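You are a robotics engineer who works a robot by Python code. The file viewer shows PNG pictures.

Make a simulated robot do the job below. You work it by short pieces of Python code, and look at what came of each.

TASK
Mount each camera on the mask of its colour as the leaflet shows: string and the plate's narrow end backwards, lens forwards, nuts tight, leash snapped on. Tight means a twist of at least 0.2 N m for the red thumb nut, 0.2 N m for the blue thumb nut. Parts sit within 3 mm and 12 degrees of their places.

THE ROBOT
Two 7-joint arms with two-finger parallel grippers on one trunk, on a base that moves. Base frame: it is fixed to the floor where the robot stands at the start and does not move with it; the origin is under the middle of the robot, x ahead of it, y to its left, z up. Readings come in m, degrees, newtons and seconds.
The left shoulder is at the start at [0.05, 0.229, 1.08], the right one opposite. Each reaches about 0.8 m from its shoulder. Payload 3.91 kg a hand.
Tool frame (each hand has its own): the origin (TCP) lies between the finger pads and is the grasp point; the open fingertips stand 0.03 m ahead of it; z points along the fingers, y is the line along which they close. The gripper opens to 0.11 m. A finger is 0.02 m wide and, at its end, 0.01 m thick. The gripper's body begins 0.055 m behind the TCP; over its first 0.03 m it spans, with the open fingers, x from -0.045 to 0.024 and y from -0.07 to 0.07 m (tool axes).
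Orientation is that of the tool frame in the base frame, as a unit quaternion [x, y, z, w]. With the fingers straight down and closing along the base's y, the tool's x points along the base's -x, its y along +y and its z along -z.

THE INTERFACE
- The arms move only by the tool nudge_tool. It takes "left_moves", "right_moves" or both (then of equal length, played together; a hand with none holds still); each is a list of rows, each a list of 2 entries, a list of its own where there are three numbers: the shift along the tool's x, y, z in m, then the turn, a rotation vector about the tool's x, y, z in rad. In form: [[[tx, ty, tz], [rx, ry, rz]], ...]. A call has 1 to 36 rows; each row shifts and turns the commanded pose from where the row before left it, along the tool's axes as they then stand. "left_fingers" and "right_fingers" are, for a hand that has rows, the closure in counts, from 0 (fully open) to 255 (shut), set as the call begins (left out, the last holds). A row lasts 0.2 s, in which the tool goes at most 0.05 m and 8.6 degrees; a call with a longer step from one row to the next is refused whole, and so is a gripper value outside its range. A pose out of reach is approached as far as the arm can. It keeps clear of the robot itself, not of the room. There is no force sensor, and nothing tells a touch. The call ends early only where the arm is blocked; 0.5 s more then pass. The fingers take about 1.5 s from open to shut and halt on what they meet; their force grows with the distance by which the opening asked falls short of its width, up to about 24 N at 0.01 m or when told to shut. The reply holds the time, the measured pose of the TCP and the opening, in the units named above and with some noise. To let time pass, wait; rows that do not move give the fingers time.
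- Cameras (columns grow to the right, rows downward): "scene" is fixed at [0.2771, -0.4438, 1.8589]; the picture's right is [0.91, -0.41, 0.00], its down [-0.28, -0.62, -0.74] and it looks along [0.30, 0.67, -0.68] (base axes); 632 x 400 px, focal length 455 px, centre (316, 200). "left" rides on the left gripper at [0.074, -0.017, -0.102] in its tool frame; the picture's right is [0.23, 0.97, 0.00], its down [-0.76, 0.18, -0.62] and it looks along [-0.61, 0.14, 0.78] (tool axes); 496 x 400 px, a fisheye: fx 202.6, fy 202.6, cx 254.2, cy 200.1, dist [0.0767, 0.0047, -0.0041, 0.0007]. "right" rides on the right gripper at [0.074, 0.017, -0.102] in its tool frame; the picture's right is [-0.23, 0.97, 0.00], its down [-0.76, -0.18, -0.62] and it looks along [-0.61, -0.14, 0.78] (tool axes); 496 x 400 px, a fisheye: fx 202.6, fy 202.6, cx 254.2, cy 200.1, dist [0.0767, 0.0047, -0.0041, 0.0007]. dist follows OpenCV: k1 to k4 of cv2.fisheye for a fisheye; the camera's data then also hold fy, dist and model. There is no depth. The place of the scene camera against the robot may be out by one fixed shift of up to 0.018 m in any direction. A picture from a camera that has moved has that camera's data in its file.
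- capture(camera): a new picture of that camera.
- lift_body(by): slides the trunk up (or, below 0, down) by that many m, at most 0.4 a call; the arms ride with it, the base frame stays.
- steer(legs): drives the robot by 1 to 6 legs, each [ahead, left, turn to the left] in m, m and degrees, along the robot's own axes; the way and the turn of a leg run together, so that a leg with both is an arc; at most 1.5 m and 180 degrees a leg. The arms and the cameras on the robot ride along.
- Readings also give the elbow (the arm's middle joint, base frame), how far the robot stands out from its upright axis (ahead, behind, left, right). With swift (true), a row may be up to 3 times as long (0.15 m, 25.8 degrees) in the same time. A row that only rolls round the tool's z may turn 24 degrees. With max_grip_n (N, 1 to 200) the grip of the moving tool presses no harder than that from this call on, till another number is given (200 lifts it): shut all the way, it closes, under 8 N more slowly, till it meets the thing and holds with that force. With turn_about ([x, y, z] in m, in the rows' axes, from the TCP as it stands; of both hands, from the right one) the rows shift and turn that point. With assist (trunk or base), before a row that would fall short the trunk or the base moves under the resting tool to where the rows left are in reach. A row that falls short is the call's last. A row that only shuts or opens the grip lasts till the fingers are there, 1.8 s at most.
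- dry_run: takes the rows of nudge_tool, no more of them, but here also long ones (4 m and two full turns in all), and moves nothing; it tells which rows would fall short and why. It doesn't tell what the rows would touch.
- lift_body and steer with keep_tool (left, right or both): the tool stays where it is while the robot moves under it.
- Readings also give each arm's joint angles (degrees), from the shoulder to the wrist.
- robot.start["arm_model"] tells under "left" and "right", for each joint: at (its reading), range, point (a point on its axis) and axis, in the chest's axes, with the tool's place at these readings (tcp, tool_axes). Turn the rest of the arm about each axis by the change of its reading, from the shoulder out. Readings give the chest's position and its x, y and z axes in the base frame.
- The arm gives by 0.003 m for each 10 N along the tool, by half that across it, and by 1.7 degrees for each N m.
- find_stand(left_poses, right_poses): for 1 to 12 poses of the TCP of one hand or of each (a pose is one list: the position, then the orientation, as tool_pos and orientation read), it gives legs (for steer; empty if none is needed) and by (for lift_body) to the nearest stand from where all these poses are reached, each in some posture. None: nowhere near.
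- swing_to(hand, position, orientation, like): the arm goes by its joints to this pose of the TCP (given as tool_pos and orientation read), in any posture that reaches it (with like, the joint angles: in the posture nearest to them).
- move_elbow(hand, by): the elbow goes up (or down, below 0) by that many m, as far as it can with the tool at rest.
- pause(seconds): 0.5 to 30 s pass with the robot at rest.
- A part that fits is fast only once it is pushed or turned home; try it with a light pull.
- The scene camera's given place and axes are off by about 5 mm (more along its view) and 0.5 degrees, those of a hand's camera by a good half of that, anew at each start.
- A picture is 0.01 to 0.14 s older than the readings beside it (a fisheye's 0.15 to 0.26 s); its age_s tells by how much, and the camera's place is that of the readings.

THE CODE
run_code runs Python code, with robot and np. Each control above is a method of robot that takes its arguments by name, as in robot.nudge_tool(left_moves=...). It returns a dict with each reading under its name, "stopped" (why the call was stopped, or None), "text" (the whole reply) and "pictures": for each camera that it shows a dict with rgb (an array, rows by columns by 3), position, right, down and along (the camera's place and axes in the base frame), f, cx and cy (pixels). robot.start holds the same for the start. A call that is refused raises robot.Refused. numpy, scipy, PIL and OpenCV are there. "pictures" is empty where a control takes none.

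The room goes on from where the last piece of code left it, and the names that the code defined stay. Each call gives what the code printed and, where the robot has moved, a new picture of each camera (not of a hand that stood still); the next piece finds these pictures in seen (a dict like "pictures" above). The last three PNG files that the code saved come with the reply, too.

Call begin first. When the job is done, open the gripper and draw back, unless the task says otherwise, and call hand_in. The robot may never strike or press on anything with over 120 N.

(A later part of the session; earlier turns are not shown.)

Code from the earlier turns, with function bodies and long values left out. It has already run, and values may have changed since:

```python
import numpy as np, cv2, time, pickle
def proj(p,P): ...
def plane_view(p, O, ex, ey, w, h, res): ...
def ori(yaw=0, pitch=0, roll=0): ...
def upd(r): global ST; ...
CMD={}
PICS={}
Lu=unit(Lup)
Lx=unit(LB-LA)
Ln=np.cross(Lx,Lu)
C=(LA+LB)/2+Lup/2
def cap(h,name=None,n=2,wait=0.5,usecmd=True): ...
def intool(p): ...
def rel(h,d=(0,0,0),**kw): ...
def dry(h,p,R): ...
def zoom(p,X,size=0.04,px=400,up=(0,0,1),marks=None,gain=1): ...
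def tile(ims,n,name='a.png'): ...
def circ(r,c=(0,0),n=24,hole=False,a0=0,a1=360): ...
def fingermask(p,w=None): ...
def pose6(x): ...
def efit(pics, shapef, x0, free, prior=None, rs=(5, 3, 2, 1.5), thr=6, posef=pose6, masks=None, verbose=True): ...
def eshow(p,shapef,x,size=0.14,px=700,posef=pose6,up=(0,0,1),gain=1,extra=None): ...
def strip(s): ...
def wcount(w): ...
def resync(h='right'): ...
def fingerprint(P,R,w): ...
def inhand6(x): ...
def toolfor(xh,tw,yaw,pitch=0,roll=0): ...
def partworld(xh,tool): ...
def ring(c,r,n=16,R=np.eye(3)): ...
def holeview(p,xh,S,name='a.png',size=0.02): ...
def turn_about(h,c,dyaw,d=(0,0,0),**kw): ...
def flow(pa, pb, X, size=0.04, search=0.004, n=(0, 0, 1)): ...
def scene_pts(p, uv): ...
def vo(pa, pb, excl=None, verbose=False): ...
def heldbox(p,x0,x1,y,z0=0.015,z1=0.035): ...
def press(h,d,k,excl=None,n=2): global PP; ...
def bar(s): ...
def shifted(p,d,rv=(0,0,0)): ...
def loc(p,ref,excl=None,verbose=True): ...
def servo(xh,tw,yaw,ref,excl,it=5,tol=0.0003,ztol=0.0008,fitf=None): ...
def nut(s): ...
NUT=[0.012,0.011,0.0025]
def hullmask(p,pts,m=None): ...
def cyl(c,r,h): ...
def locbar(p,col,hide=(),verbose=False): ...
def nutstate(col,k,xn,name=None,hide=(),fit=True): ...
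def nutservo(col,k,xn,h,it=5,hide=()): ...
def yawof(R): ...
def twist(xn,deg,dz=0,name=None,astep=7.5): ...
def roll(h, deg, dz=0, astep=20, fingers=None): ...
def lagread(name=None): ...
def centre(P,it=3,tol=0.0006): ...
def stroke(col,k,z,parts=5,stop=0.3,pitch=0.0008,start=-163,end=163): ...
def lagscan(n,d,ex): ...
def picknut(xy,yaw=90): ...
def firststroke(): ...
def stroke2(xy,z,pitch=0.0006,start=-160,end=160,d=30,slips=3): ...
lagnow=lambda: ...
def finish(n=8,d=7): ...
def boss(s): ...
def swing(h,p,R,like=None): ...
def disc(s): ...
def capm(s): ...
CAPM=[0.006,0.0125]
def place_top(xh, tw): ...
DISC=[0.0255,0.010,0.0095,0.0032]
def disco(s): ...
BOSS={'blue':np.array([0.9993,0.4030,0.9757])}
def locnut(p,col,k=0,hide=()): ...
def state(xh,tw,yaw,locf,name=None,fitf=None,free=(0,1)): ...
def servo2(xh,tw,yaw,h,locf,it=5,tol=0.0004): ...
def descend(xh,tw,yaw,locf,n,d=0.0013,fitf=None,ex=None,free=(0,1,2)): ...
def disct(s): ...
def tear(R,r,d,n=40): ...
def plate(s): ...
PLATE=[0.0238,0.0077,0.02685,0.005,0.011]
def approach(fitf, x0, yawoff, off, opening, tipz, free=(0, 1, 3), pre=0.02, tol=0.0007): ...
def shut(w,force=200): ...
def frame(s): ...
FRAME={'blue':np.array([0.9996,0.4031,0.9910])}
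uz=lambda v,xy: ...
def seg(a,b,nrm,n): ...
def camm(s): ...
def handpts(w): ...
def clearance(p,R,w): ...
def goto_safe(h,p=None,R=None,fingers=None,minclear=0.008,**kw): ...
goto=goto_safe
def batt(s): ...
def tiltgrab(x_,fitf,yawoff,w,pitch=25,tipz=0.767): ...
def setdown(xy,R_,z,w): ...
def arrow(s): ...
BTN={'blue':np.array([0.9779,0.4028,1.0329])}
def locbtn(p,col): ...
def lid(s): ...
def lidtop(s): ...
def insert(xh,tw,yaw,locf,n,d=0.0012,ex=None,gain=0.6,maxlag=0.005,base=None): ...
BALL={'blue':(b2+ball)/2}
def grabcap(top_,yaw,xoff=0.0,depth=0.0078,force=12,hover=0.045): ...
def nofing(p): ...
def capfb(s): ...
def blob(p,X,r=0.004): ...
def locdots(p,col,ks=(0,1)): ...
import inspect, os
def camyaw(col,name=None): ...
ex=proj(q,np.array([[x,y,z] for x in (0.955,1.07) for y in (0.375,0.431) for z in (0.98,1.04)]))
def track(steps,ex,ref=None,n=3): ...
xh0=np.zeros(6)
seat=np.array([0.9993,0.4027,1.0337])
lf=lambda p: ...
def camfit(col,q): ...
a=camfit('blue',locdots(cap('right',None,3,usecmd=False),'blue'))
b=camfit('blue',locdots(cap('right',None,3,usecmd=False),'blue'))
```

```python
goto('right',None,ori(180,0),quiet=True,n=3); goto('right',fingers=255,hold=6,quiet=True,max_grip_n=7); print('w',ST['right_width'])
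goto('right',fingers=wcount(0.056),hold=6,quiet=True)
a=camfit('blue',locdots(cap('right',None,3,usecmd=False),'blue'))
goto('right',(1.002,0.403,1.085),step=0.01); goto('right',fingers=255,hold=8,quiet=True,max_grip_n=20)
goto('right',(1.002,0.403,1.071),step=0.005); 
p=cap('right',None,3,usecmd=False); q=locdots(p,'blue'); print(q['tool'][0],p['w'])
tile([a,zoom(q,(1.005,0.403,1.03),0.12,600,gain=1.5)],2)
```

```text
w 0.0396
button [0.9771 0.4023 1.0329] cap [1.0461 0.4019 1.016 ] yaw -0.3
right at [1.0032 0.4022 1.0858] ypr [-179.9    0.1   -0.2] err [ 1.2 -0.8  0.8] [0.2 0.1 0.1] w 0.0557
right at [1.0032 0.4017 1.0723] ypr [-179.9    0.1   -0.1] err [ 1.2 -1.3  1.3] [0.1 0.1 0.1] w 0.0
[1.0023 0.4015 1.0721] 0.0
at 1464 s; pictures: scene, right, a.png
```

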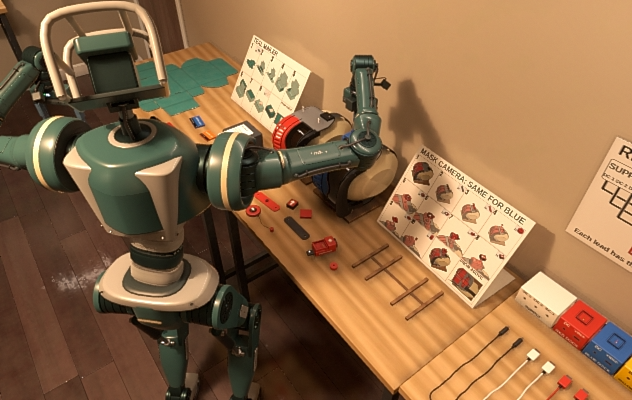

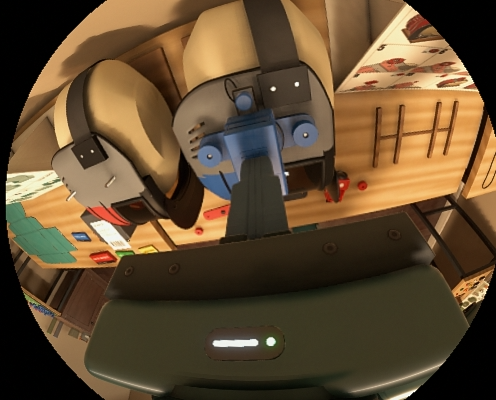

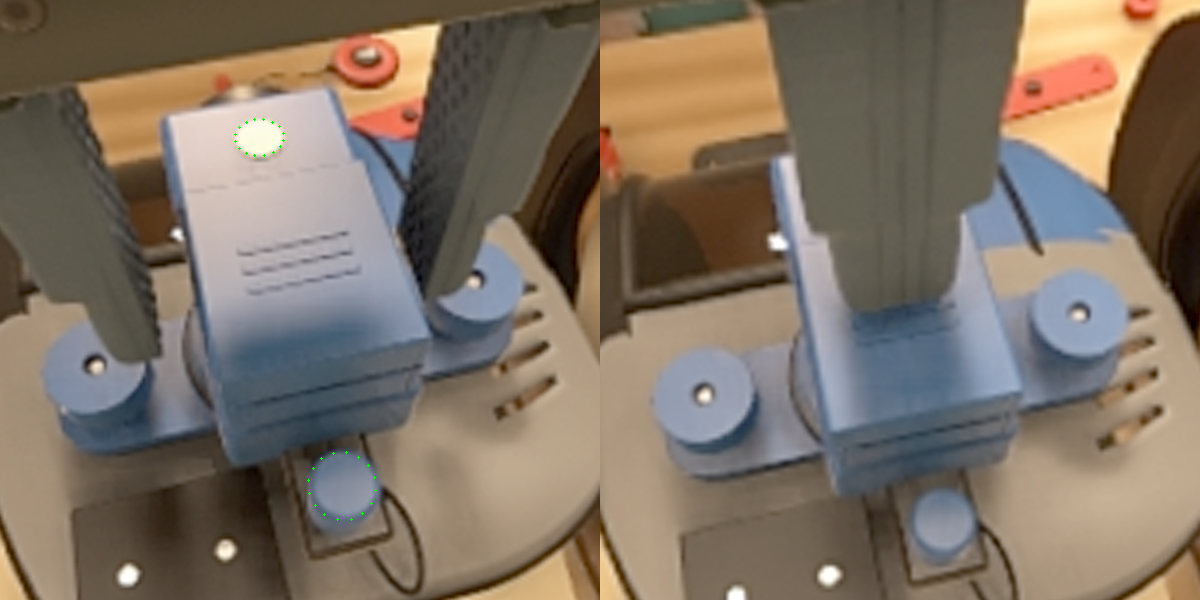

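```python
rel('right',(-0.004,0.001,0),quiet=True)
ex=proj(q,np.array([[x,y,z] for x in (0.955,1.07) for y in (0.375,0.431) for z in (0.98,1.04)]))
ref,p=track([-0.003,-0.002,-0.002,-0.002,-0.002,0.004,0.004,0.004],ex)
rel('right',(0,0,0.012),step=0.005,quiet=True)
def skewtest(col,ang=7):
    F=FRAME[col]
    goto('right',(F[0],F[1],1.085),ori(180+ang,0),fingers=wcount(0.058),hold=4,quiet=True,max_grip_n=20); goto('right',(F[0],F[1],1.036),step=0.01,quiet=True)
    for i in range(2):
        q=locdots(cap('right',None,3,usecmd=False),col); e=np.array([F[0],F[1],1.036])-q['tool'][0]; e[2]=0
        if abs(e[1])<0.0005: break
        rel('right',e*0.8,quiet=True)
    q=locdots(cap('right',None,3,usecmd=False),col); print('tcp',q['tool'][0]); a=camfit(col,q)
    goto('right',fingers=255,hold=12,quiet=True,max_grip_n=2); print('w',ST['right_width'])
    b=camfit(col,locdots(cap('right',None,3,usecmd=False),col)); tile([a,b],2)
skewtest('blue')
```

```text
cmd [ 0.  0. -3.] moved [-0.16  0.07 -3.75] turn [-0.02  0.01 -0.01] read-cmd [ 0.7 -0.4  0.4] w 0.0
cmd [ 0.  0. -5.] moved [-0.13  0.08 -5.16] turn [ 0.01 -0.06 -0.01] read-cmd [ 0.6 -1.6  1.8] w 0.0
cmd [ 0.  0. -7.] moved [ 0.23  0.1  -5.03] turn [ 0.09 -0.23 -0.04] read-cmd [ 0.7 -2.2  3.9] w 0.0
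cmd [ 0.  0. -9.] moved [ 0.05  0.17 -5.07] turn [ 0.14 -0.33 -0.06] read-cmd [ 0.6 -2.1  5.8] w 0.0
cmd [  0.   0. -11.] moved [ 0.06  0.16 -5.11] turn [ 0.19 -0.36 -0.04] read-cmd [ 0.2 -1.5  7.9] w 0.0
cmd [ 0.  0. -7.] moved [ 0.13  0.16 -5.03] turn [ 0.09 -0.2  -0.04] read-cmd [ 0.5 -1.1  3.9] w 0.0
cmd [ 0.  0. -3.] moved [-0.04  0.3  -3.79] turn [-0.    0.01 -0.  ] read-cmd [ 0.3 -1.2  0.7] w 0.0
cmd [0. 0. 1.] moved [0.08 0.26 0.1 ] turn [ 0.02 -0.02  0.  ] read-cmd [ 0.4 -0.6  0.3] w 0.0
tcp [1.0001 0.4032 1.037 ]
button [0.9774 0.4022 1.0329] cap [1.0462 0.4018 1.016 ] yaw -0.3
w 0.0414
button [0.9769 0.4018 1.0329] cap [1.0456 0.4057 1.016 ] yaw 3.2
at 1485 s; pictures: scene, right, a.png
```

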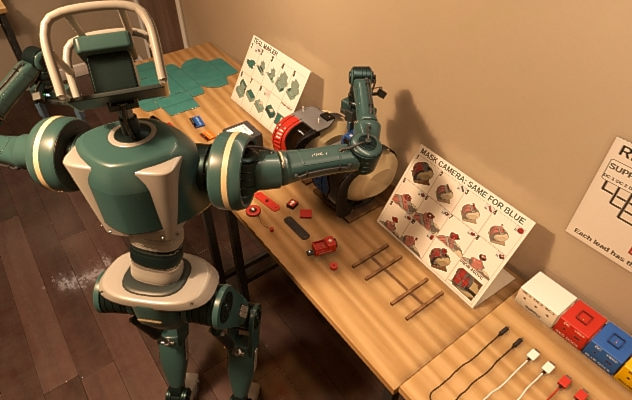

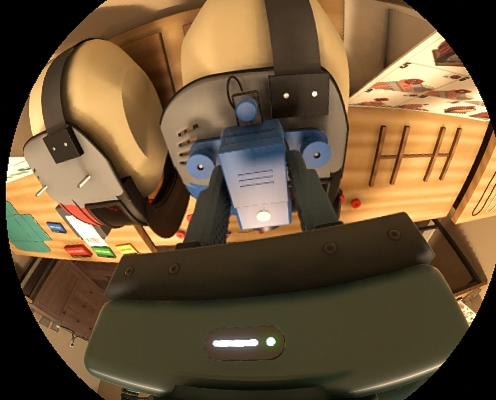

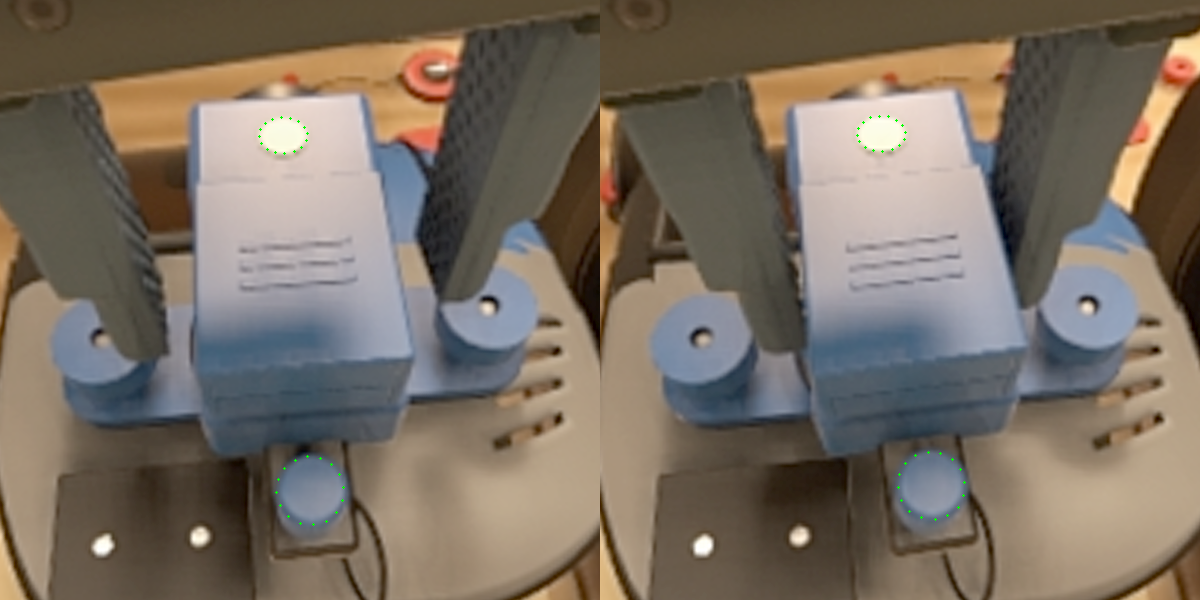

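```python
goto('right',None,ori(180,0),quiet=True,n=3); goto('right',fingers=255,hold=6,quiet=True,max_grip_n=5); print('w',ST['right_width'])
pa=cap('right',None,4,usecmd=False); a=camfit('blue',locdots(pa,'blue'))
ref,p=track([0.002,0.002,0.002],ex)
btnh=lambda p:efit([intool(p)],lambda s:[(*circ(0.00503,n=32),None,0)],[-0.022,0,0.003,0,0,0],[0,1],posef=inhand6,rs=(6,4,2.5,1.5),verbose=False)[:3]
print(btnh(pa),btnh(p))
tile([zoom(intool(x),(0.008,0,0.03),0.12,600,up=(0,0,-1),gain=1.5) for x in (pa,p)],2)
```

```text
w 0.04
button [0.9768 0.4035 1.0329] cap [1.0456 0.4025 1.016 ] yaw -0.8
cmd [0. 0. 2.] moved [ 0.3  -0.2   1.96] turn [ 0.01  0.02 -0.01] read-cmd [ 0.1 -0.4  1. ] w 0.04
cmd [0. 0. 4.] moved [ 0.54 -0.25  3.47] turn [0.02 0.04 0.01] read-cmd [ 0.8 -0.8  0. ] w 0.04
cmd [0. 0. 6.] moved [-0.41  0.47  5.75] turn [ 0.02  0.04 -0.01] read-cmd [-0.1 -0.8  0.3] w 0.04
[-0.0221  0.      0.003 ] [-0.0221  0.      0.003 ]
at 1492 s; pictures: scene, right, a.png
```

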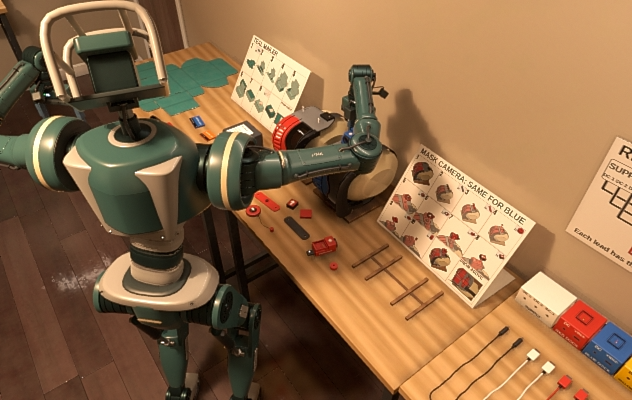

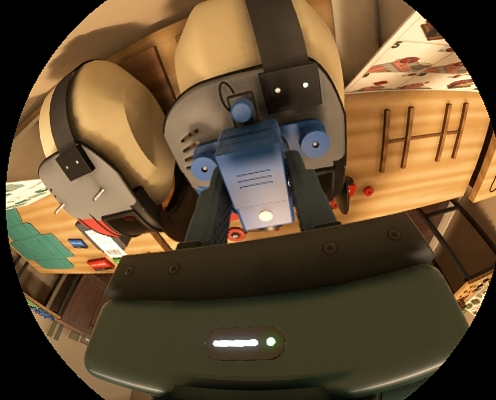

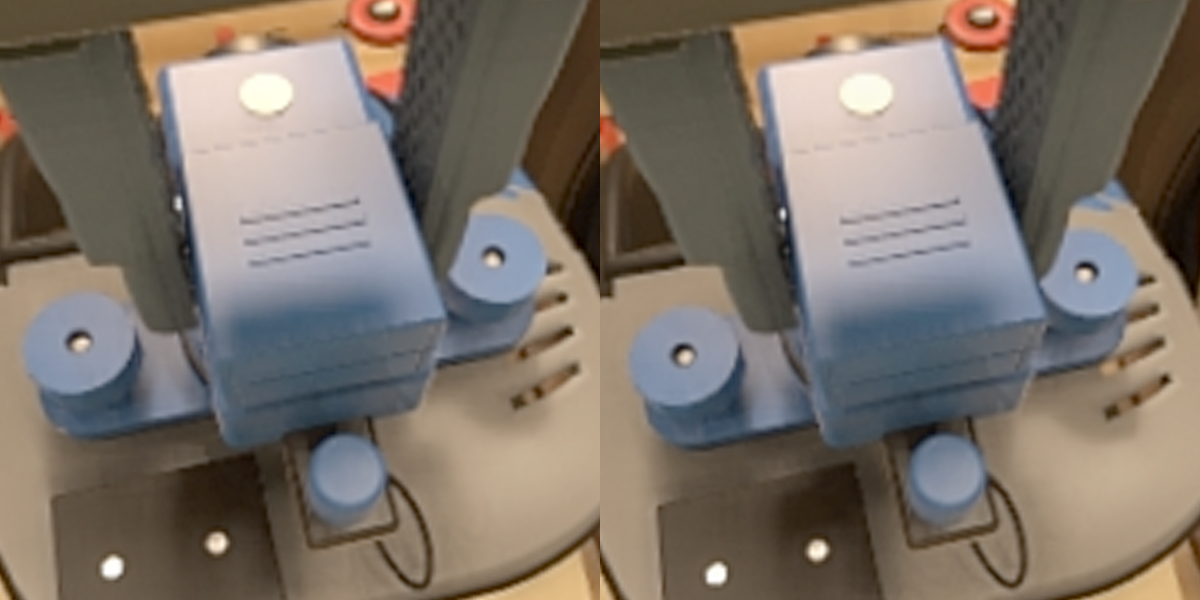

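```python
goto('right',fingers=255,hold=4,quiet=True,max_grip_n=200); print(ST['right_width'])
pa=cap('right','w8',4,usecmd=False); print('held at',locdots(pa,'blue')['tool'][0],btnh(pa))
rel('right',(0,0,0.03),step=0.006); rel('right',(-0.045,0,0),step=0.01)
p=cap('right','w9',6,usecmd=False); q=locdots(p,'blue')
print([ (k,PICS[k]['tool'][0].round(3)) for k in PICS if 'tool' in PICS[k] and abs(PICS[k]['tool'][0][0]-1)<0.08 and abs(PICS[k]['tool'][0][1]-0.4)<0.1])
tile([zoom(q,BOSS['blue'],0.14,700,gain=1.5),zoom(q,BOSS['blue'],0.04,700,gain=1.5)],2)
```

```text
0.0395
held at [0.9995 0.4034 1.0423] [-0.0222  0.      0.003 ]
right at [1.0006 0.4028 1.0726] ypr [179.5   0.1  -0.2] err [ 0.6 -1.3  0.6] [ 0.2  0.1 -0.5] w 0.0395
right at [0.9554 0.403  1.072 ] ypr [179.5  -0.   -0.2] err [ 0.4 -1.1  0. ] [ 0.2 -0.  -0.5] w 0.0395
[('mb0', array([1.01 , 0.39 , 1.044])), ('mb1', array([0.999, 0.402, 1.044])), ('mb2', array([1.01 , 0.402, 1.04 ])), ('mb3', array([1.   , 0.41 , 1.044])), ('mb4', array([0.99 , 0.39 , 1.044])), ('mb5', array([0.96, 0.39, 1.03])), ('mb4b', array([0.996, 0.401, 1.045])), ('mb6', array([0.93 , 0.39 , 1.019])), ('h0', array([0.97 , 0.418, 1.025])), ('h1', array([1.   , 0.409, 1.022])), ('h2', array([0.999, 0.418, 1.019])), ('h3', array([0.998, 0.417, 1.015])), ('h4', array([0.998, 0.417, 1.003])), ('pb0', array([0.999, 0.413, 1.042])), ('pb1', array([0.985, 0.388, 1.042])), ('h3b', array([0.999, 0.412, 1.015])), ('pb2', array([0.95 , 0.386, 1.023])), ('n6', array([0.999, 0.355, 1.048])), ('boss0', array([0.996, 0.391, 1.04 ])), ('boss1', array([0.999, 0.4  , 1.039])), ('boss2', array([1.001, 0.409, 1.04 ])), ('boss3', array([0.956, 0.389, 1.025])), ('e6', array([0.999, 0.404, 1.06 ])), ('last', array([0.999, 0.403, 1.034])), ('dd0', array([1.  , 0.4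 , 1.05])), ('dd1', array([0.998, 0.4  , 1.049])), ('dd2', array([0.995, 0.39 , 1.049])), ('dd3', array([0.955, 0.39 , 1.034])), ('dd5', array([1.029, 0.388, 1.053])), ('pp0', array([1.   , 0.399, 1.055])), ('pp1', array([1.021, 0.39 , 1.056])), ('pp2', array([1.   , 0.41 , 1.055])), ('pp3', array([0.99 , 0.41 , 1.055])), ('cc0', array([1.034, 0.391, 1.085])), ('cc1', array([1.02 , 0.4  , 1.086])), ('cc2', array([0.997, 0.41 , 1.086])), ('cc3', array([1.02 , 0.4  , 1.086])), ('cb0', array([1.035, 0.39 , 1.095])), ('cb1', array([1.02 , 0.399, 1.095])), ('cb2', array([1.   , 0.408, 1.095])), ('cb3', array([1.011, 0.379, 1.08 ])), ('cl0', array([1.013, 0.385, 1.085])), ('cl1', array([1.012, 0.364, 1.07 ])), ('cl2', array([1.04, 0.4 , 1.09])), ('cl3', array([1.035, 0.41 , 1.09 ])), ('cl4', array([1.045, 0.4  , 1.09 ])), ('kp0', array([1.06, 0.36, 1.05])), ('kp1', array([1.056, 0.405, 1.051])), ('kp2', array([1.05 , 0.402, 1.034])), ('kp3', array([1.05 , 0.402, 1.034])), ('kp4', array([1.053, 0.404, 1.077])), ('w0', array([1.031, 0.403, 1.101])), ('w1', array([1.002, 0.4  , 1.101])), ('w2', array([1.012, 0.385, 1.085])), ('w3', array([1.011, 0.364, 1.07 ])), ('w4', array([1.   , 0.402, 1.034])), ('w6', array([1.001, 0.404, 1.037])), ('w5', array([1.001, 0.402, 1.034])), ('w7', array([1.   , 0.403, 1.05 ])), ('w8', array([1.   , 0.403, 1.042])), ('w9', array([0.955, 0.403, 1.072]))]
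at 1497 s; pictures: scene, right, a.png
```

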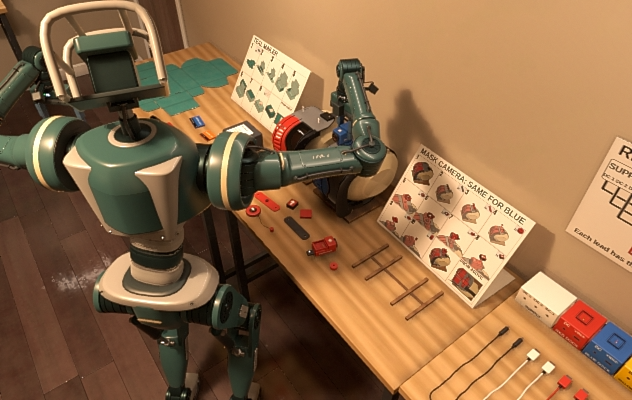

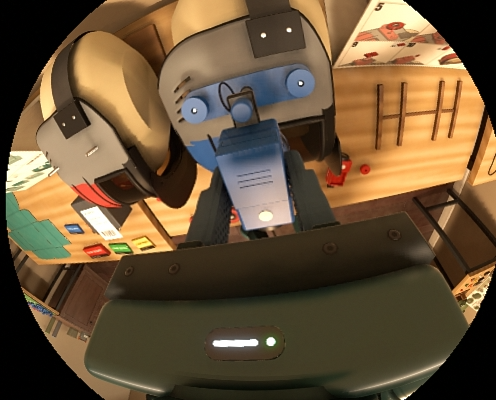

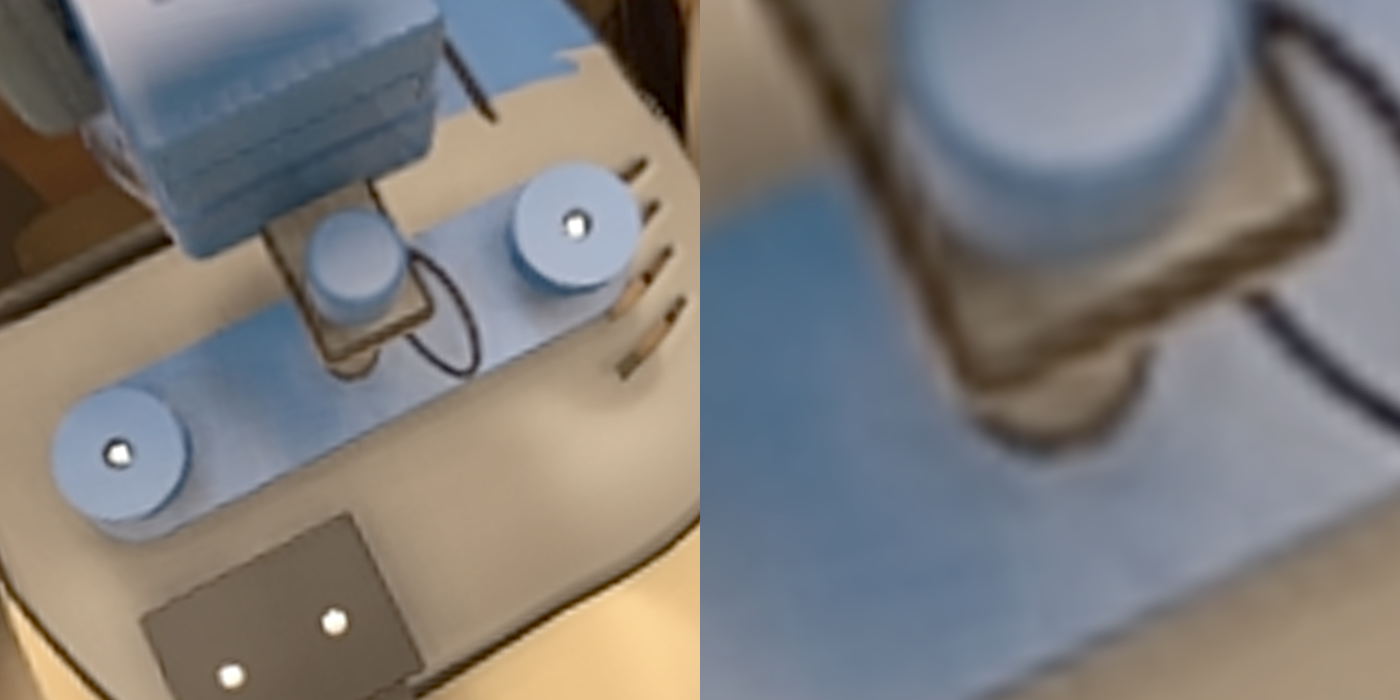

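```python
rel('right',(-0.018,0,0),step=0.01)
p=cap('right','w10',8,usecmd=False); q=locdots(p,'blue')
tile([zoom(q,BOSS['blue']+[0,0,0.003],0.03,500,gain=1.5),zoom(PICS['boss2'],BOSS['blue']+[0,0,0.003],0.03,500,gain=1.5),zoom(PICS['boss3'],BOSS['blue']+[0,0,0.003],0.03,500,gain=1.5)],3)
print([f for f in os.listdir('.') if f.endswith('png')]); print(list(PICS.keys())[:45])
```

```text
right at [0.9367 0.4037 1.0731] ypr [179.5   0.1  -0.1] err [-0.3 -0.4  1.1] [ 0.1  0.1 -0.5] w 0.0395
['a.png', 'c.png', 'b.png']
['leaf0', 'l2_0', 'l2_1', 'l2_2', 'l2_3', 'l3_0', 'l3_1', 'l3_2', 'l3_3', 'l1_0', 'l1_1', 'l1_2', 'l1_3', 's1', 's2', 'c0', 'c1', 'c2', 'c3', 'c4', 'c5', 'c6', 'c7', 'c8', 'c9', 'c10', 'c11', 's3', 's4', 'c0tool', 'c1tool', 'c2tool', 'c3tool', 'c4tool', 'c5tool', 'c6tool', 'c7tool', 'c8tool', 'c9tool', 'c10tool', 'c11tool', 's1tool', 's2tool', 'c0cmd', 'c1cmd']
at 1498 s; pictures: scene, right, a.png
```

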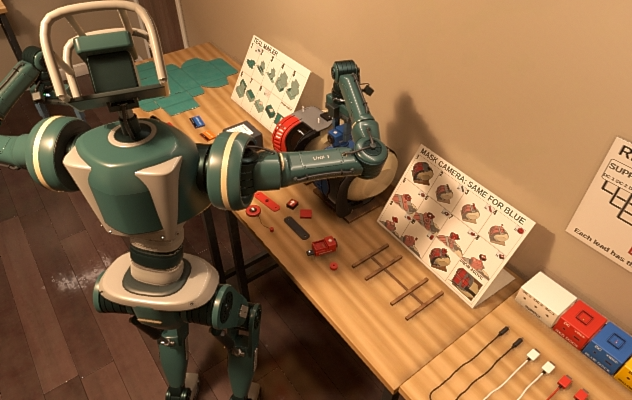

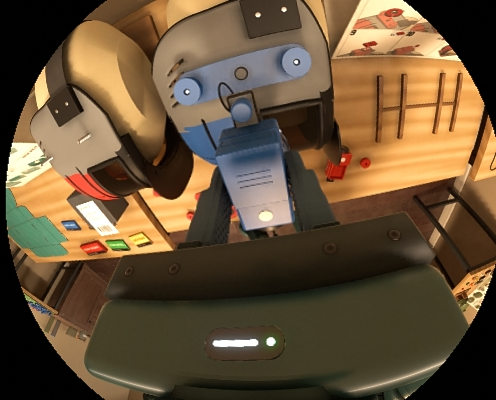

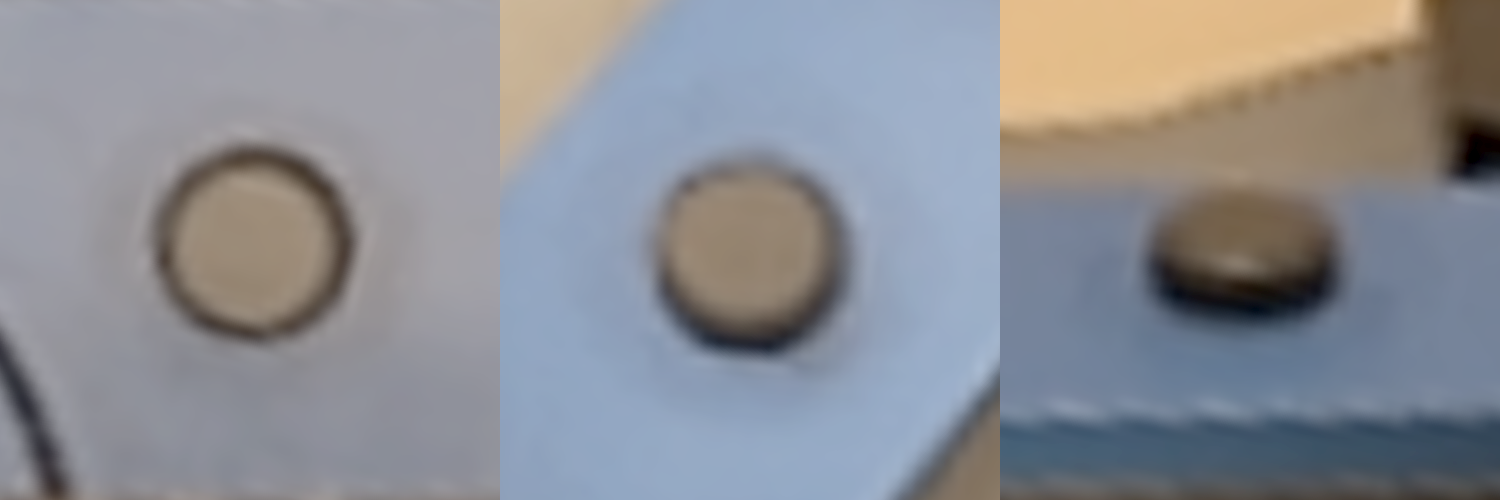

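```python
ims=[]
for k in ('l2_0','l2_1','l2_2','l2_3','l3_0','l3_1','l3_2','l3_3'):
    p=PICS[k]; d=p['along']; t=((C-p['position'])@Ln)/(-Ln@Ln); P=p['position']+Ln*((C-p['position'])@Ln)
    ims.append(plane_view(p,P,Lx,-Lu,0.115,0.10,0.00025))
tile(ims,4)
```

```text
at 1498 s; pictures: a.png
```

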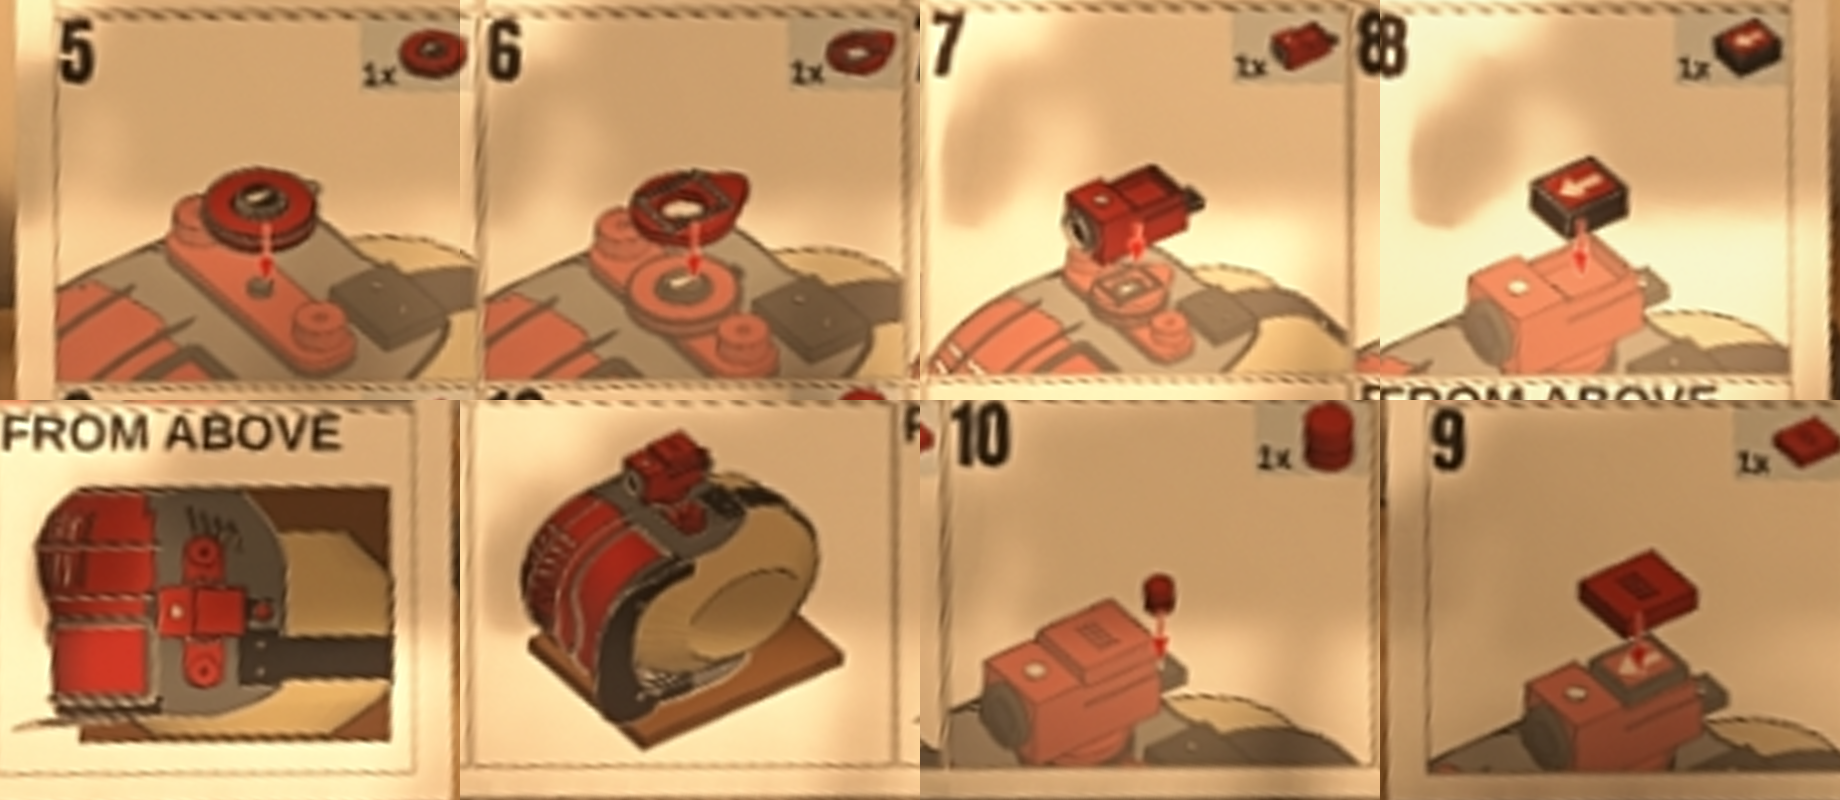

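```python
seat=np.array([0.9998,0.4029,1.0365])
goto('right',(0.9998,0.4034,1.072),ori(180,0),step=0.012); goto('right',(0.9998,0.4034,1.046),step=0.006)
q=locdots(cap('right',None,3,usecmd=False),'blue'); ex=proj(q,np.array([[x,y,z] for x in (0.955,1.07) for y in (0.375,0.431) for z in (0.98,1.05)]))
q=servo2(xh0,seat,0,0.007,lf)
q=insert(xh0,seat,0,lf,6,d=0.0012,ex=ex,maxlag=0.002,base=0.0003)
ref,p=track([-0.0015]*4+[0.003,0.003,0.001,0.001,0.001,0.001],ex)
```

```text
right at [1.0004 0.403  1.072 ] ypr [179.6   0.1  -0.1] err [ 0.6 -0.4  0. ] [ 0.1  0.1 -0.4] w 0.0395
right at [1.0015 0.4031 1.0467] ypr [179.5   0.1  -0.1] err [ 1.7 -0.3  0.7] [ 0.1  0.1 -0.5] w 0.0395
part - seat mm [ 0.8  -0.74 10.69] yaw -0.3 loc-cmd [ 0.8 -1.2  1.2] w 0.0395 
part - seat mm [-0.08  0.36  7.05] yaw -0.3 loc-cmd [ 0.7 -0.9  1.2] w 0.0395 
part - seat mm [-0.05  0.26  7.15] yaw -0.3 loc-cmd [ 0.8 -1.   1.3] w 0.0395 
part - seat mm [-0.1   0.2   5.33] yaw -0.3 loc-cmd [ 0.7 -1.   0.7] w 0.0395 
      moved [ 0.24  0.07 -1.26] [-0.   -0.    0.02]
part - seat mm [-0.57  0.98  5.17] yaw -0.3 loc-cmd [ 0.2 -0.3  1.8] w 0.0395 
      moved [-0.7   0.63 -0.76] [-0.   -0.02 -0.  ]
part - seat mm [0.23 0.21 2.64] yaw -0.4 loc-cmd [ 0.7 -0.4  0.4] w 0.0395 
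      moved [ 0.95 -0.66 -1.79] [-0.01 -0.01  0.01]
part - seat mm [ 0.08 -0.38  3.35] yaw -0.4 loc-cmd [ 0.7 -0.9  2.3] w 0.0395 
      moved [-0.39 -0.72 -0.62] [ 0.04 -0.05 -0.01]
resists
cmd [ 0.   0.  -1.5] moved [ 0.18  0.03 -1.86] turn [-0.02  0.04  0.03] read-cmd [ 1.1 -0.8  1.2] w 0.0395
cmd [ 0.  0. -3.] moved [ 0.31 -0.07 -2.26] turn [ 0.02  0.06 -0.  ] read-cmd [ 1.2 -0.9  2.3] w 0.0395
cmd [ 0.   0.  -4.5] moved [-0.07  0.07 -2.24] turn [ 0.01 -0.02 -0.03] read-cmd [ 1.  -0.7  3.8] w 0.0395
cmd [ 0.  0. -6.] moved [-0.11  0.05 -2.23] turn [ 0.06 -0.06 -0.03] read-cmd [ 0.9 -0.7  5.3] w 0.0395
cmd [ 0.  0. -3.] moved [-0.27 -0.01 -2.15] turn [ 0.1  -0.15 -0.  ] read-cmd [ 0.1 -1.   2.9] w 0.0395
cmd [ 0.  0. -0.] moved [ 0.08 -0.04 -0.81] turn [-0.04  0.04  0.  ] read-cmd [ 0.4 -0.6  0.5] w 0.0395
cmd [0. 0. 1.] moved [0.42 0.02 0.15] turn [-0.01  0.07 -0.  ] read-cmd [ 1.6 -0.5  0.3] w 0.0395
cmd [0. 0. 2.] moved [0.4  0.19 1.36] turn [0.01 0.09 0.01] read-cmd [ 2.2 -0.7  1.2] w 0.0395
cmd [0. 0. 3.] moved [-0.38  0.69  1.74] turn [-0.02  0.04 -0.01] read-cmd [ 0.4  0.2 -0.1] w 0.0395
cmd [0. 0. 4.] moved [-0.63  0.07  2.56] turn [-0.02  0.06  0.  ] read-cmd [ 0.1 -1.2 -0.1] w 0.0395
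at 1521 s; pictures: scene, right
```

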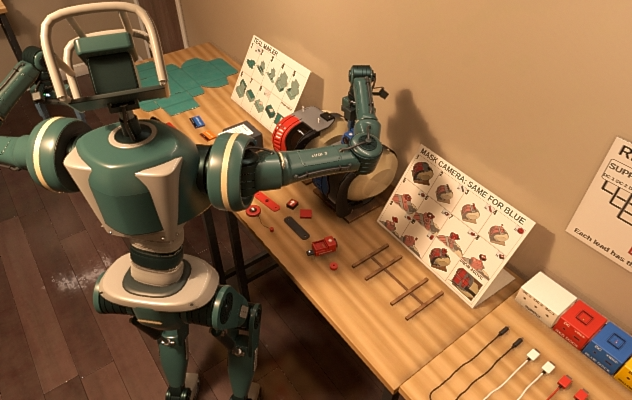

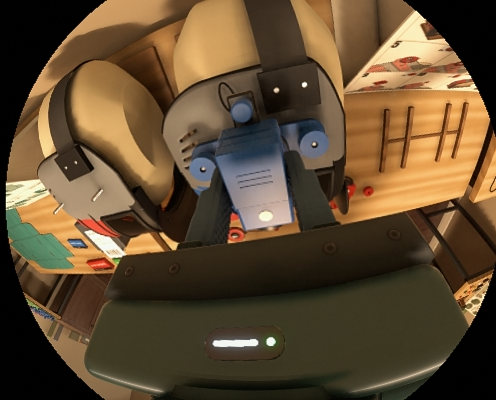

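```python
print(NUT,DISC,PLATE)
ref,p=track([-0.003,-0.003],ex)
goto('right',fingers=wcount(0.0505),hold=6,quiet=True,tol=0.02,max_grip_n=200); print(ST['right_width'])
q=locdots(cap('right',None,3,usecmd=False),'blue'); a=camfit('blue',q)
goto('right',(0.9995,0.4034,1.026),step=0.004,quiet=True)
seat=np.array([0.9993,0.403,1.016])
q=servo2(xh0,seat,0,0.009,lf,tol=0.0005)
tile([a,zoom(q,(1.0,0.403,0.99),0.12,600,gain=1.6)],2)
```

```text
[0.012, 0.011, 0.0025] [0.026, 0.01, 0.0095, 0.0032] [0.0238, 0.0077, 0.02685, 0.005, 0.011]
cmd [ 0.  0. -3.] moved [ 0.61  0.03 -2.71] turn [-0.02 -0.06 -0.01] read-cmd [ 0.6 -0.7  0.4] w 0.0395
cmd [ 0.  0. -6.] moved [ 0.8   0.09 -4.84] turn [0.01 0.01 0.  ] read-cmd [ 1.3 -0.6  1.3] w 0.0395
0.0503
button [0.9771 0.4029 1.0329] cap [1.0454 0.402  1.016 ] yaw -0.7
part - seat mm [-0.14 -0.86 10.11] yaw -0.3 loc-cmd [-0.3 -1.3  0.1] w 0.0503 
part - seat mm [ 0.64 -0.03  9.85] yaw -0.3 loc-cmd [ 0.3 -1.3  1. ] w 0.0503 
part - seat mm [-0.44  0.4   9.04] yaw -0.3 loc-cmd [-0.3 -0.9  0.8] w 0.0503 
part - seat mm [ 0.49 -0.14  8.31] yaw -0.3 loc-cmd [ 0.3 -1.1  0. ] w 0.0503 
part - seat mm [-0.35  0.38  8.79] yaw -0.4 loc-cmd [-0.2 -0.7  0. ] w 0.0503
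at 1532 s; pictures: scene, right, a.png
```

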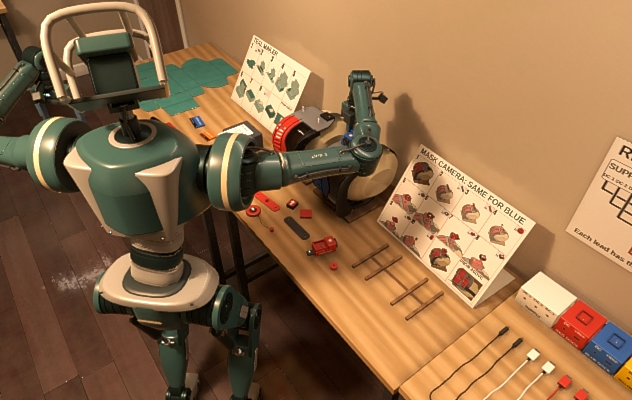

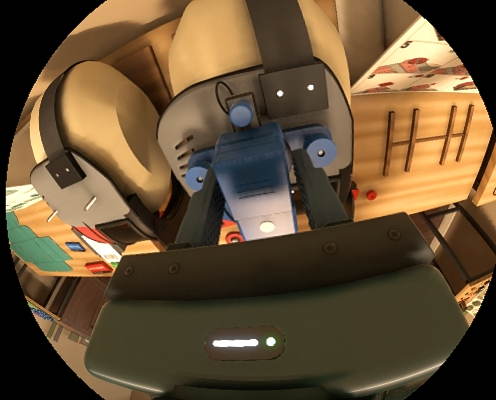

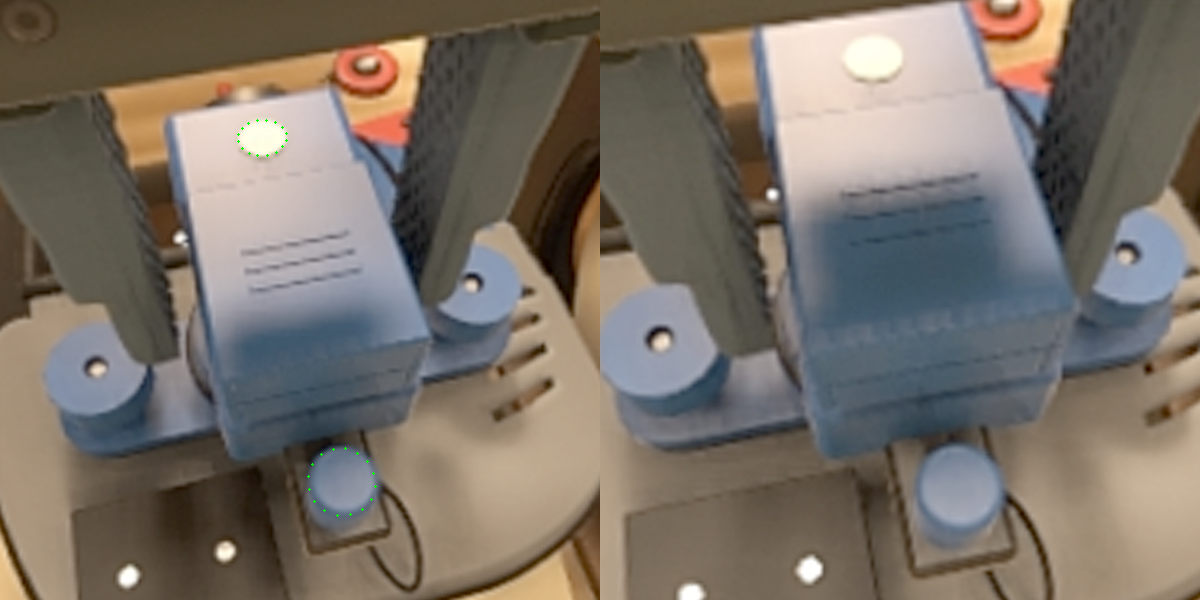

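```python
q=locdots(cap('right',None,3,usecmd=False),'blue'); ex=proj(q,np.array([[x,y,z] for x in (0.955,1.07) for y in (0.375,0.431) for z in (0.98,1.045)]))
q=insert(xh0,seat,0,lf,5,d=0.0013,ex=ex,maxlag=0.0025,base=0.0003)
goto('right',fingers=255,hold=8,quiet=True,max_grip_n=3,tol=0.02); print('w',ST['right_width'])
q,e,dy=state(xh0,seat,0,lf)
tile([zoom(q,(1.0,0.403,0.99),0.12,700,gain=1.6)],1)
```

```text
part - seat mm [-0.35  0.42  8.74] yaw -0.4 loc-cmd [-0.2 -0.7 -0. ] w 0.0503 
part - seat mm [-0.14  0.72  7.46] yaw -0.3 loc-cmd [-0.2 -0.1  0. ] w 0.0503 
      moved [ 0.31  0.37 -1.3 ] [ 0.   -0.01  0.01]
part - seat mm [0.35 0.52 6.64] yaw -0.3 loc-cmd [0.2 0.1 0.5] w 0.0503 
      moved [ 0.33 -0.3  -1.3 ] [-0.02 -0.03 -0.  ]
part - seat mm [ 0.08 -0.49  5.15] yaw -0.2 loc-cmd [ 0.1 -0.6  0.3] w 0.0504 
      moved [-0.13 -0.92 -1.02] [-0.03 -0.    0.02]
part - seat mm [-0.02 -0.58  4.73] yaw -0.2 loc-cmd [ 0.1 -1.   1.2] w 0.0504 
      moved [-0.02  0.02 -0.15] [-0.12 -0.03 -0.01]
part - seat mm [-0.08 -0.57  4.64] yaw -0.2 loc-cmd [ 0.  -1.3  2.4] w 0.0502 
      moved [ 0.03  0.01 -0.1 ] [-0.06  0.02 -0.  ]
w 0.048
part - seat mm [-0.15 -1.15  4.32] yaw -0.3 loc-cmd [-0.1 -1.9  2.1] w 0.048
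at 1547 s; pictures: scene, right, a.png
```

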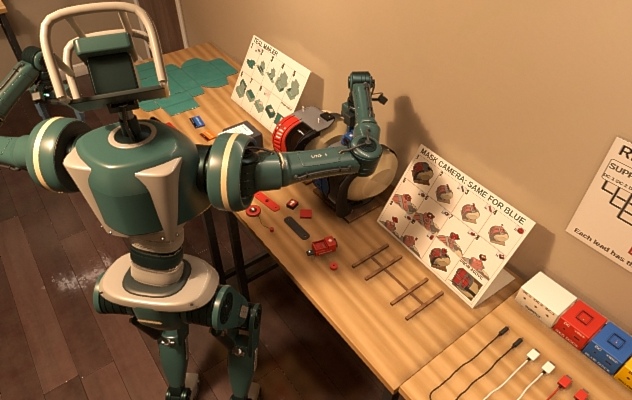

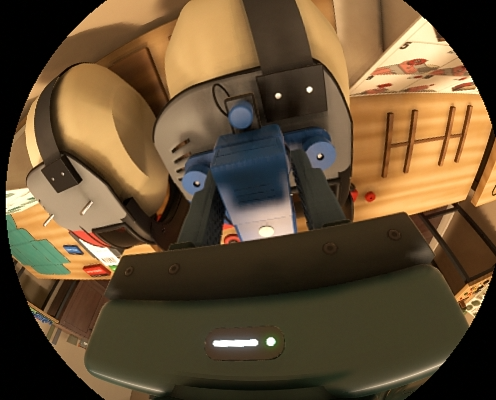

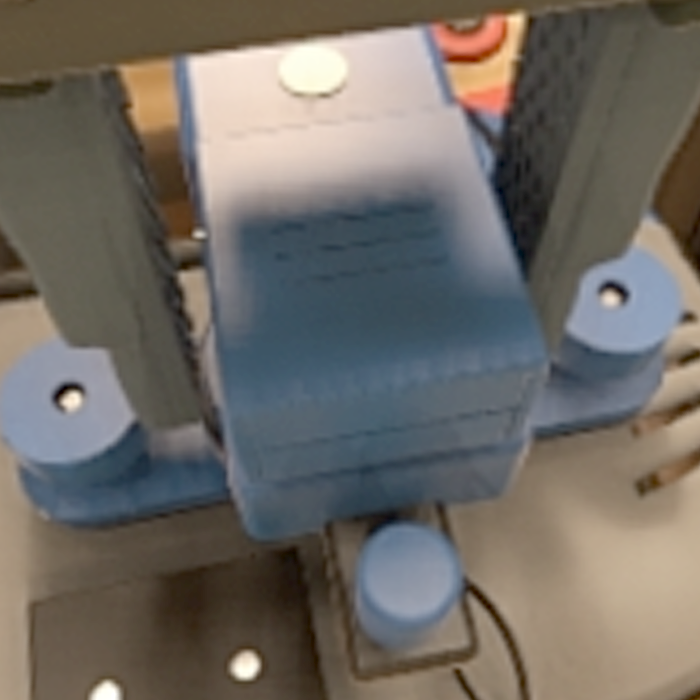

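```python
goto('right',fingers=wcount(0.053),hold=1,quiet=True,max_grip_n=200,tol=0.02)
rel('right',(0,0,0.006),step=0.003,quiet=True,tol=0.02)
goto('right',fingers=wcount(0.049),hold=4,quiet=True); print('w',ST['right_width'])
seat=np.array([0.9993,0.4033,1.016])
q=servo2(xh0,seat,0,0.007,lf,tol=0.0004)
q=insert(xh0,seat,0,lf,6,d=0.0012,ex=ex,maxlag=0.002,base=0.0003)
```

```text
w 0.0493
part - seat mm [-0.65 -0.63  9.26] yaw -0.3 loc-cmd [-0.6 -1.1  1. ] w 0.0493 
part - seat mm [-0.2   0.18  5.62] yaw -0.2 loc-cmd [-0.8 -0.9 -0.4] w 0.0493 
part - seat mm [ 0.65 -0.51  6.87] yaw -0.3 loc-cmd [-0.1 -1.4 -0.5] w 0.0493 
part - seat mm [ 0.54 -0.29  6.82] yaw -0.3 loc-cmd [ 0.2 -1.5 -0.6] w 0.0493 
part - seat mm [-0.16  0.4   8.43] yaw -0.3 loc-cmd [-0.1 -1.1  0.8] w 0.0493 
part - seat mm [-0.15  0.41  8.39] yaw -0.2 loc-cmd [-0.1 -1.   0.8] w 0.0493 
part - seat mm [-0.02  0.53  6.91] yaw -0.3 loc-cmd [-0.  -0.7  0.5] w 0.0493 
      moved [ 0.01 -0.04 -2.01] [ 0.02  0.04 -0.01]
part - seat mm [-0.03  0.57  6.96] yaw -0.3 loc-cmd [-0.1 -0.3  1.8] w 0.0493 
      moved [0.   0.02 0.05] [ 0.01 -0.    0.  ]
part - seat mm [-0.99 -0.28  4.85] yaw -0.2 loc-cmd [-1.  -0.8  0.9] w 0.0489 
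      moved [-0.58 -0.48 -0.53] [-0.06 -0.03 -0.  ]
part - seat mm [-0.97 -0.36  4.64] yaw -0.2 loc-cmd [-1.6 -1.1  1.9] w 0.0488 
      moved [ 0.07 -0.13 -0.29] [-0.04  0.04  0.01]
part - seat mm [-0.7  -0.08  4.8 ] yaw -0.3 loc-cmd [-1.9 -1.   3.2] w 0.0492 
      moved [ 0.24  0.16 -0.13] [-0.09  0.11 -0.07]
resists
at 1562 s; pictures: scene
```

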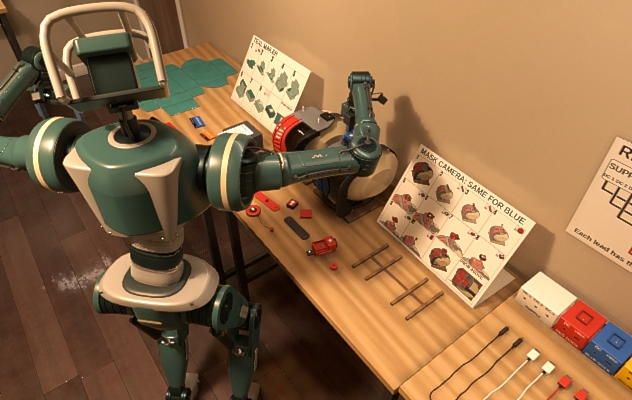

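```python
rel('right',(-0.001,0,0.008),step=0.003,quiet=True,tol=0.02)
rel('right',(-0.0165,-0.0003,0),step=0.004,quiet=True)
seat=np.array([0.9835,0.403,1.016])
q=servo2(xh0,seat,0,0.007,lf,tol=0.0005,it=4)
ex=proj(q,np.array([[x,y,z] for x in (0.955,1.07) for y in (0.375,0.431) for z in (0.98,1.045)]))
q=insert(xh0,seat,0,lf,5,d=0.0012,ex=ex,maxlag=0.002,base=0.0003)
tile([zoom(q,(0.99,0.403,0.99),0.12,700,gain=1.6)],1)
```

```text
part - seat mm [-0.18 -0.31  9.44] yaw -0.3 loc-cmd [ 0.3 -1.2 -0.1] w 0.0492 
part - seat mm [-0.22 -0.22  5.73] yaw -0.3 loc-cmd [ 0.1 -1.5 -1.4] w 0.0492 
part - seat mm [-0.2  -0.18  7.  ] yaw -0.3 loc-cmd [-0.1 -1.6 -1.4] w 0.0492 
part - seat mm [-0.21 -0.18  6.9 ] yaw -0.3 loc-cmd [-0.1 -1.6 -1.5] w 0.0492 
part - seat mm [-0.2  -0.21  6.9 ] yaw -0.3 loc-cmd [-0.1 -1.7 -0.3] w 0.0492 
      moved [ 0.03 -0.05 -0.  ] [-0.  0. -0.]
part - seat mm [-0.13  0.05  6.09] yaw -0.3 loc-cmd [-0.  -1.4  0.1] w 0.0492 
      moved [-0.05  0.06 -1.41] [-0.01 -0.02  0.  ]
part - seat mm [-0.24 -0.06  5.12] yaw -0.2 loc-cmd [-0.2 -1.5  0.3] w 0.0492 
      moved [-0.03  0.04 -1.04] [-0.   -0.01  0.02]
part - seat mm [-0.15  0.    4.07] yaw -0.2 loc-cmd [-0.1 -1.5  0.5] w 0.0492 
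      moved [ 0.01  0.05 -1.37] [-0.01 -0.02  0.  ]
part - seat mm [-0.06  0.29  3.54] yaw -0.3 loc-cmd [ 0.  -1.2  1.1] w 0.0492 
      moved [ 0.11  0.07 -1.34] [0.01 0.03 0.02]
at 1573 s; pictures: scene, right, a.png
```

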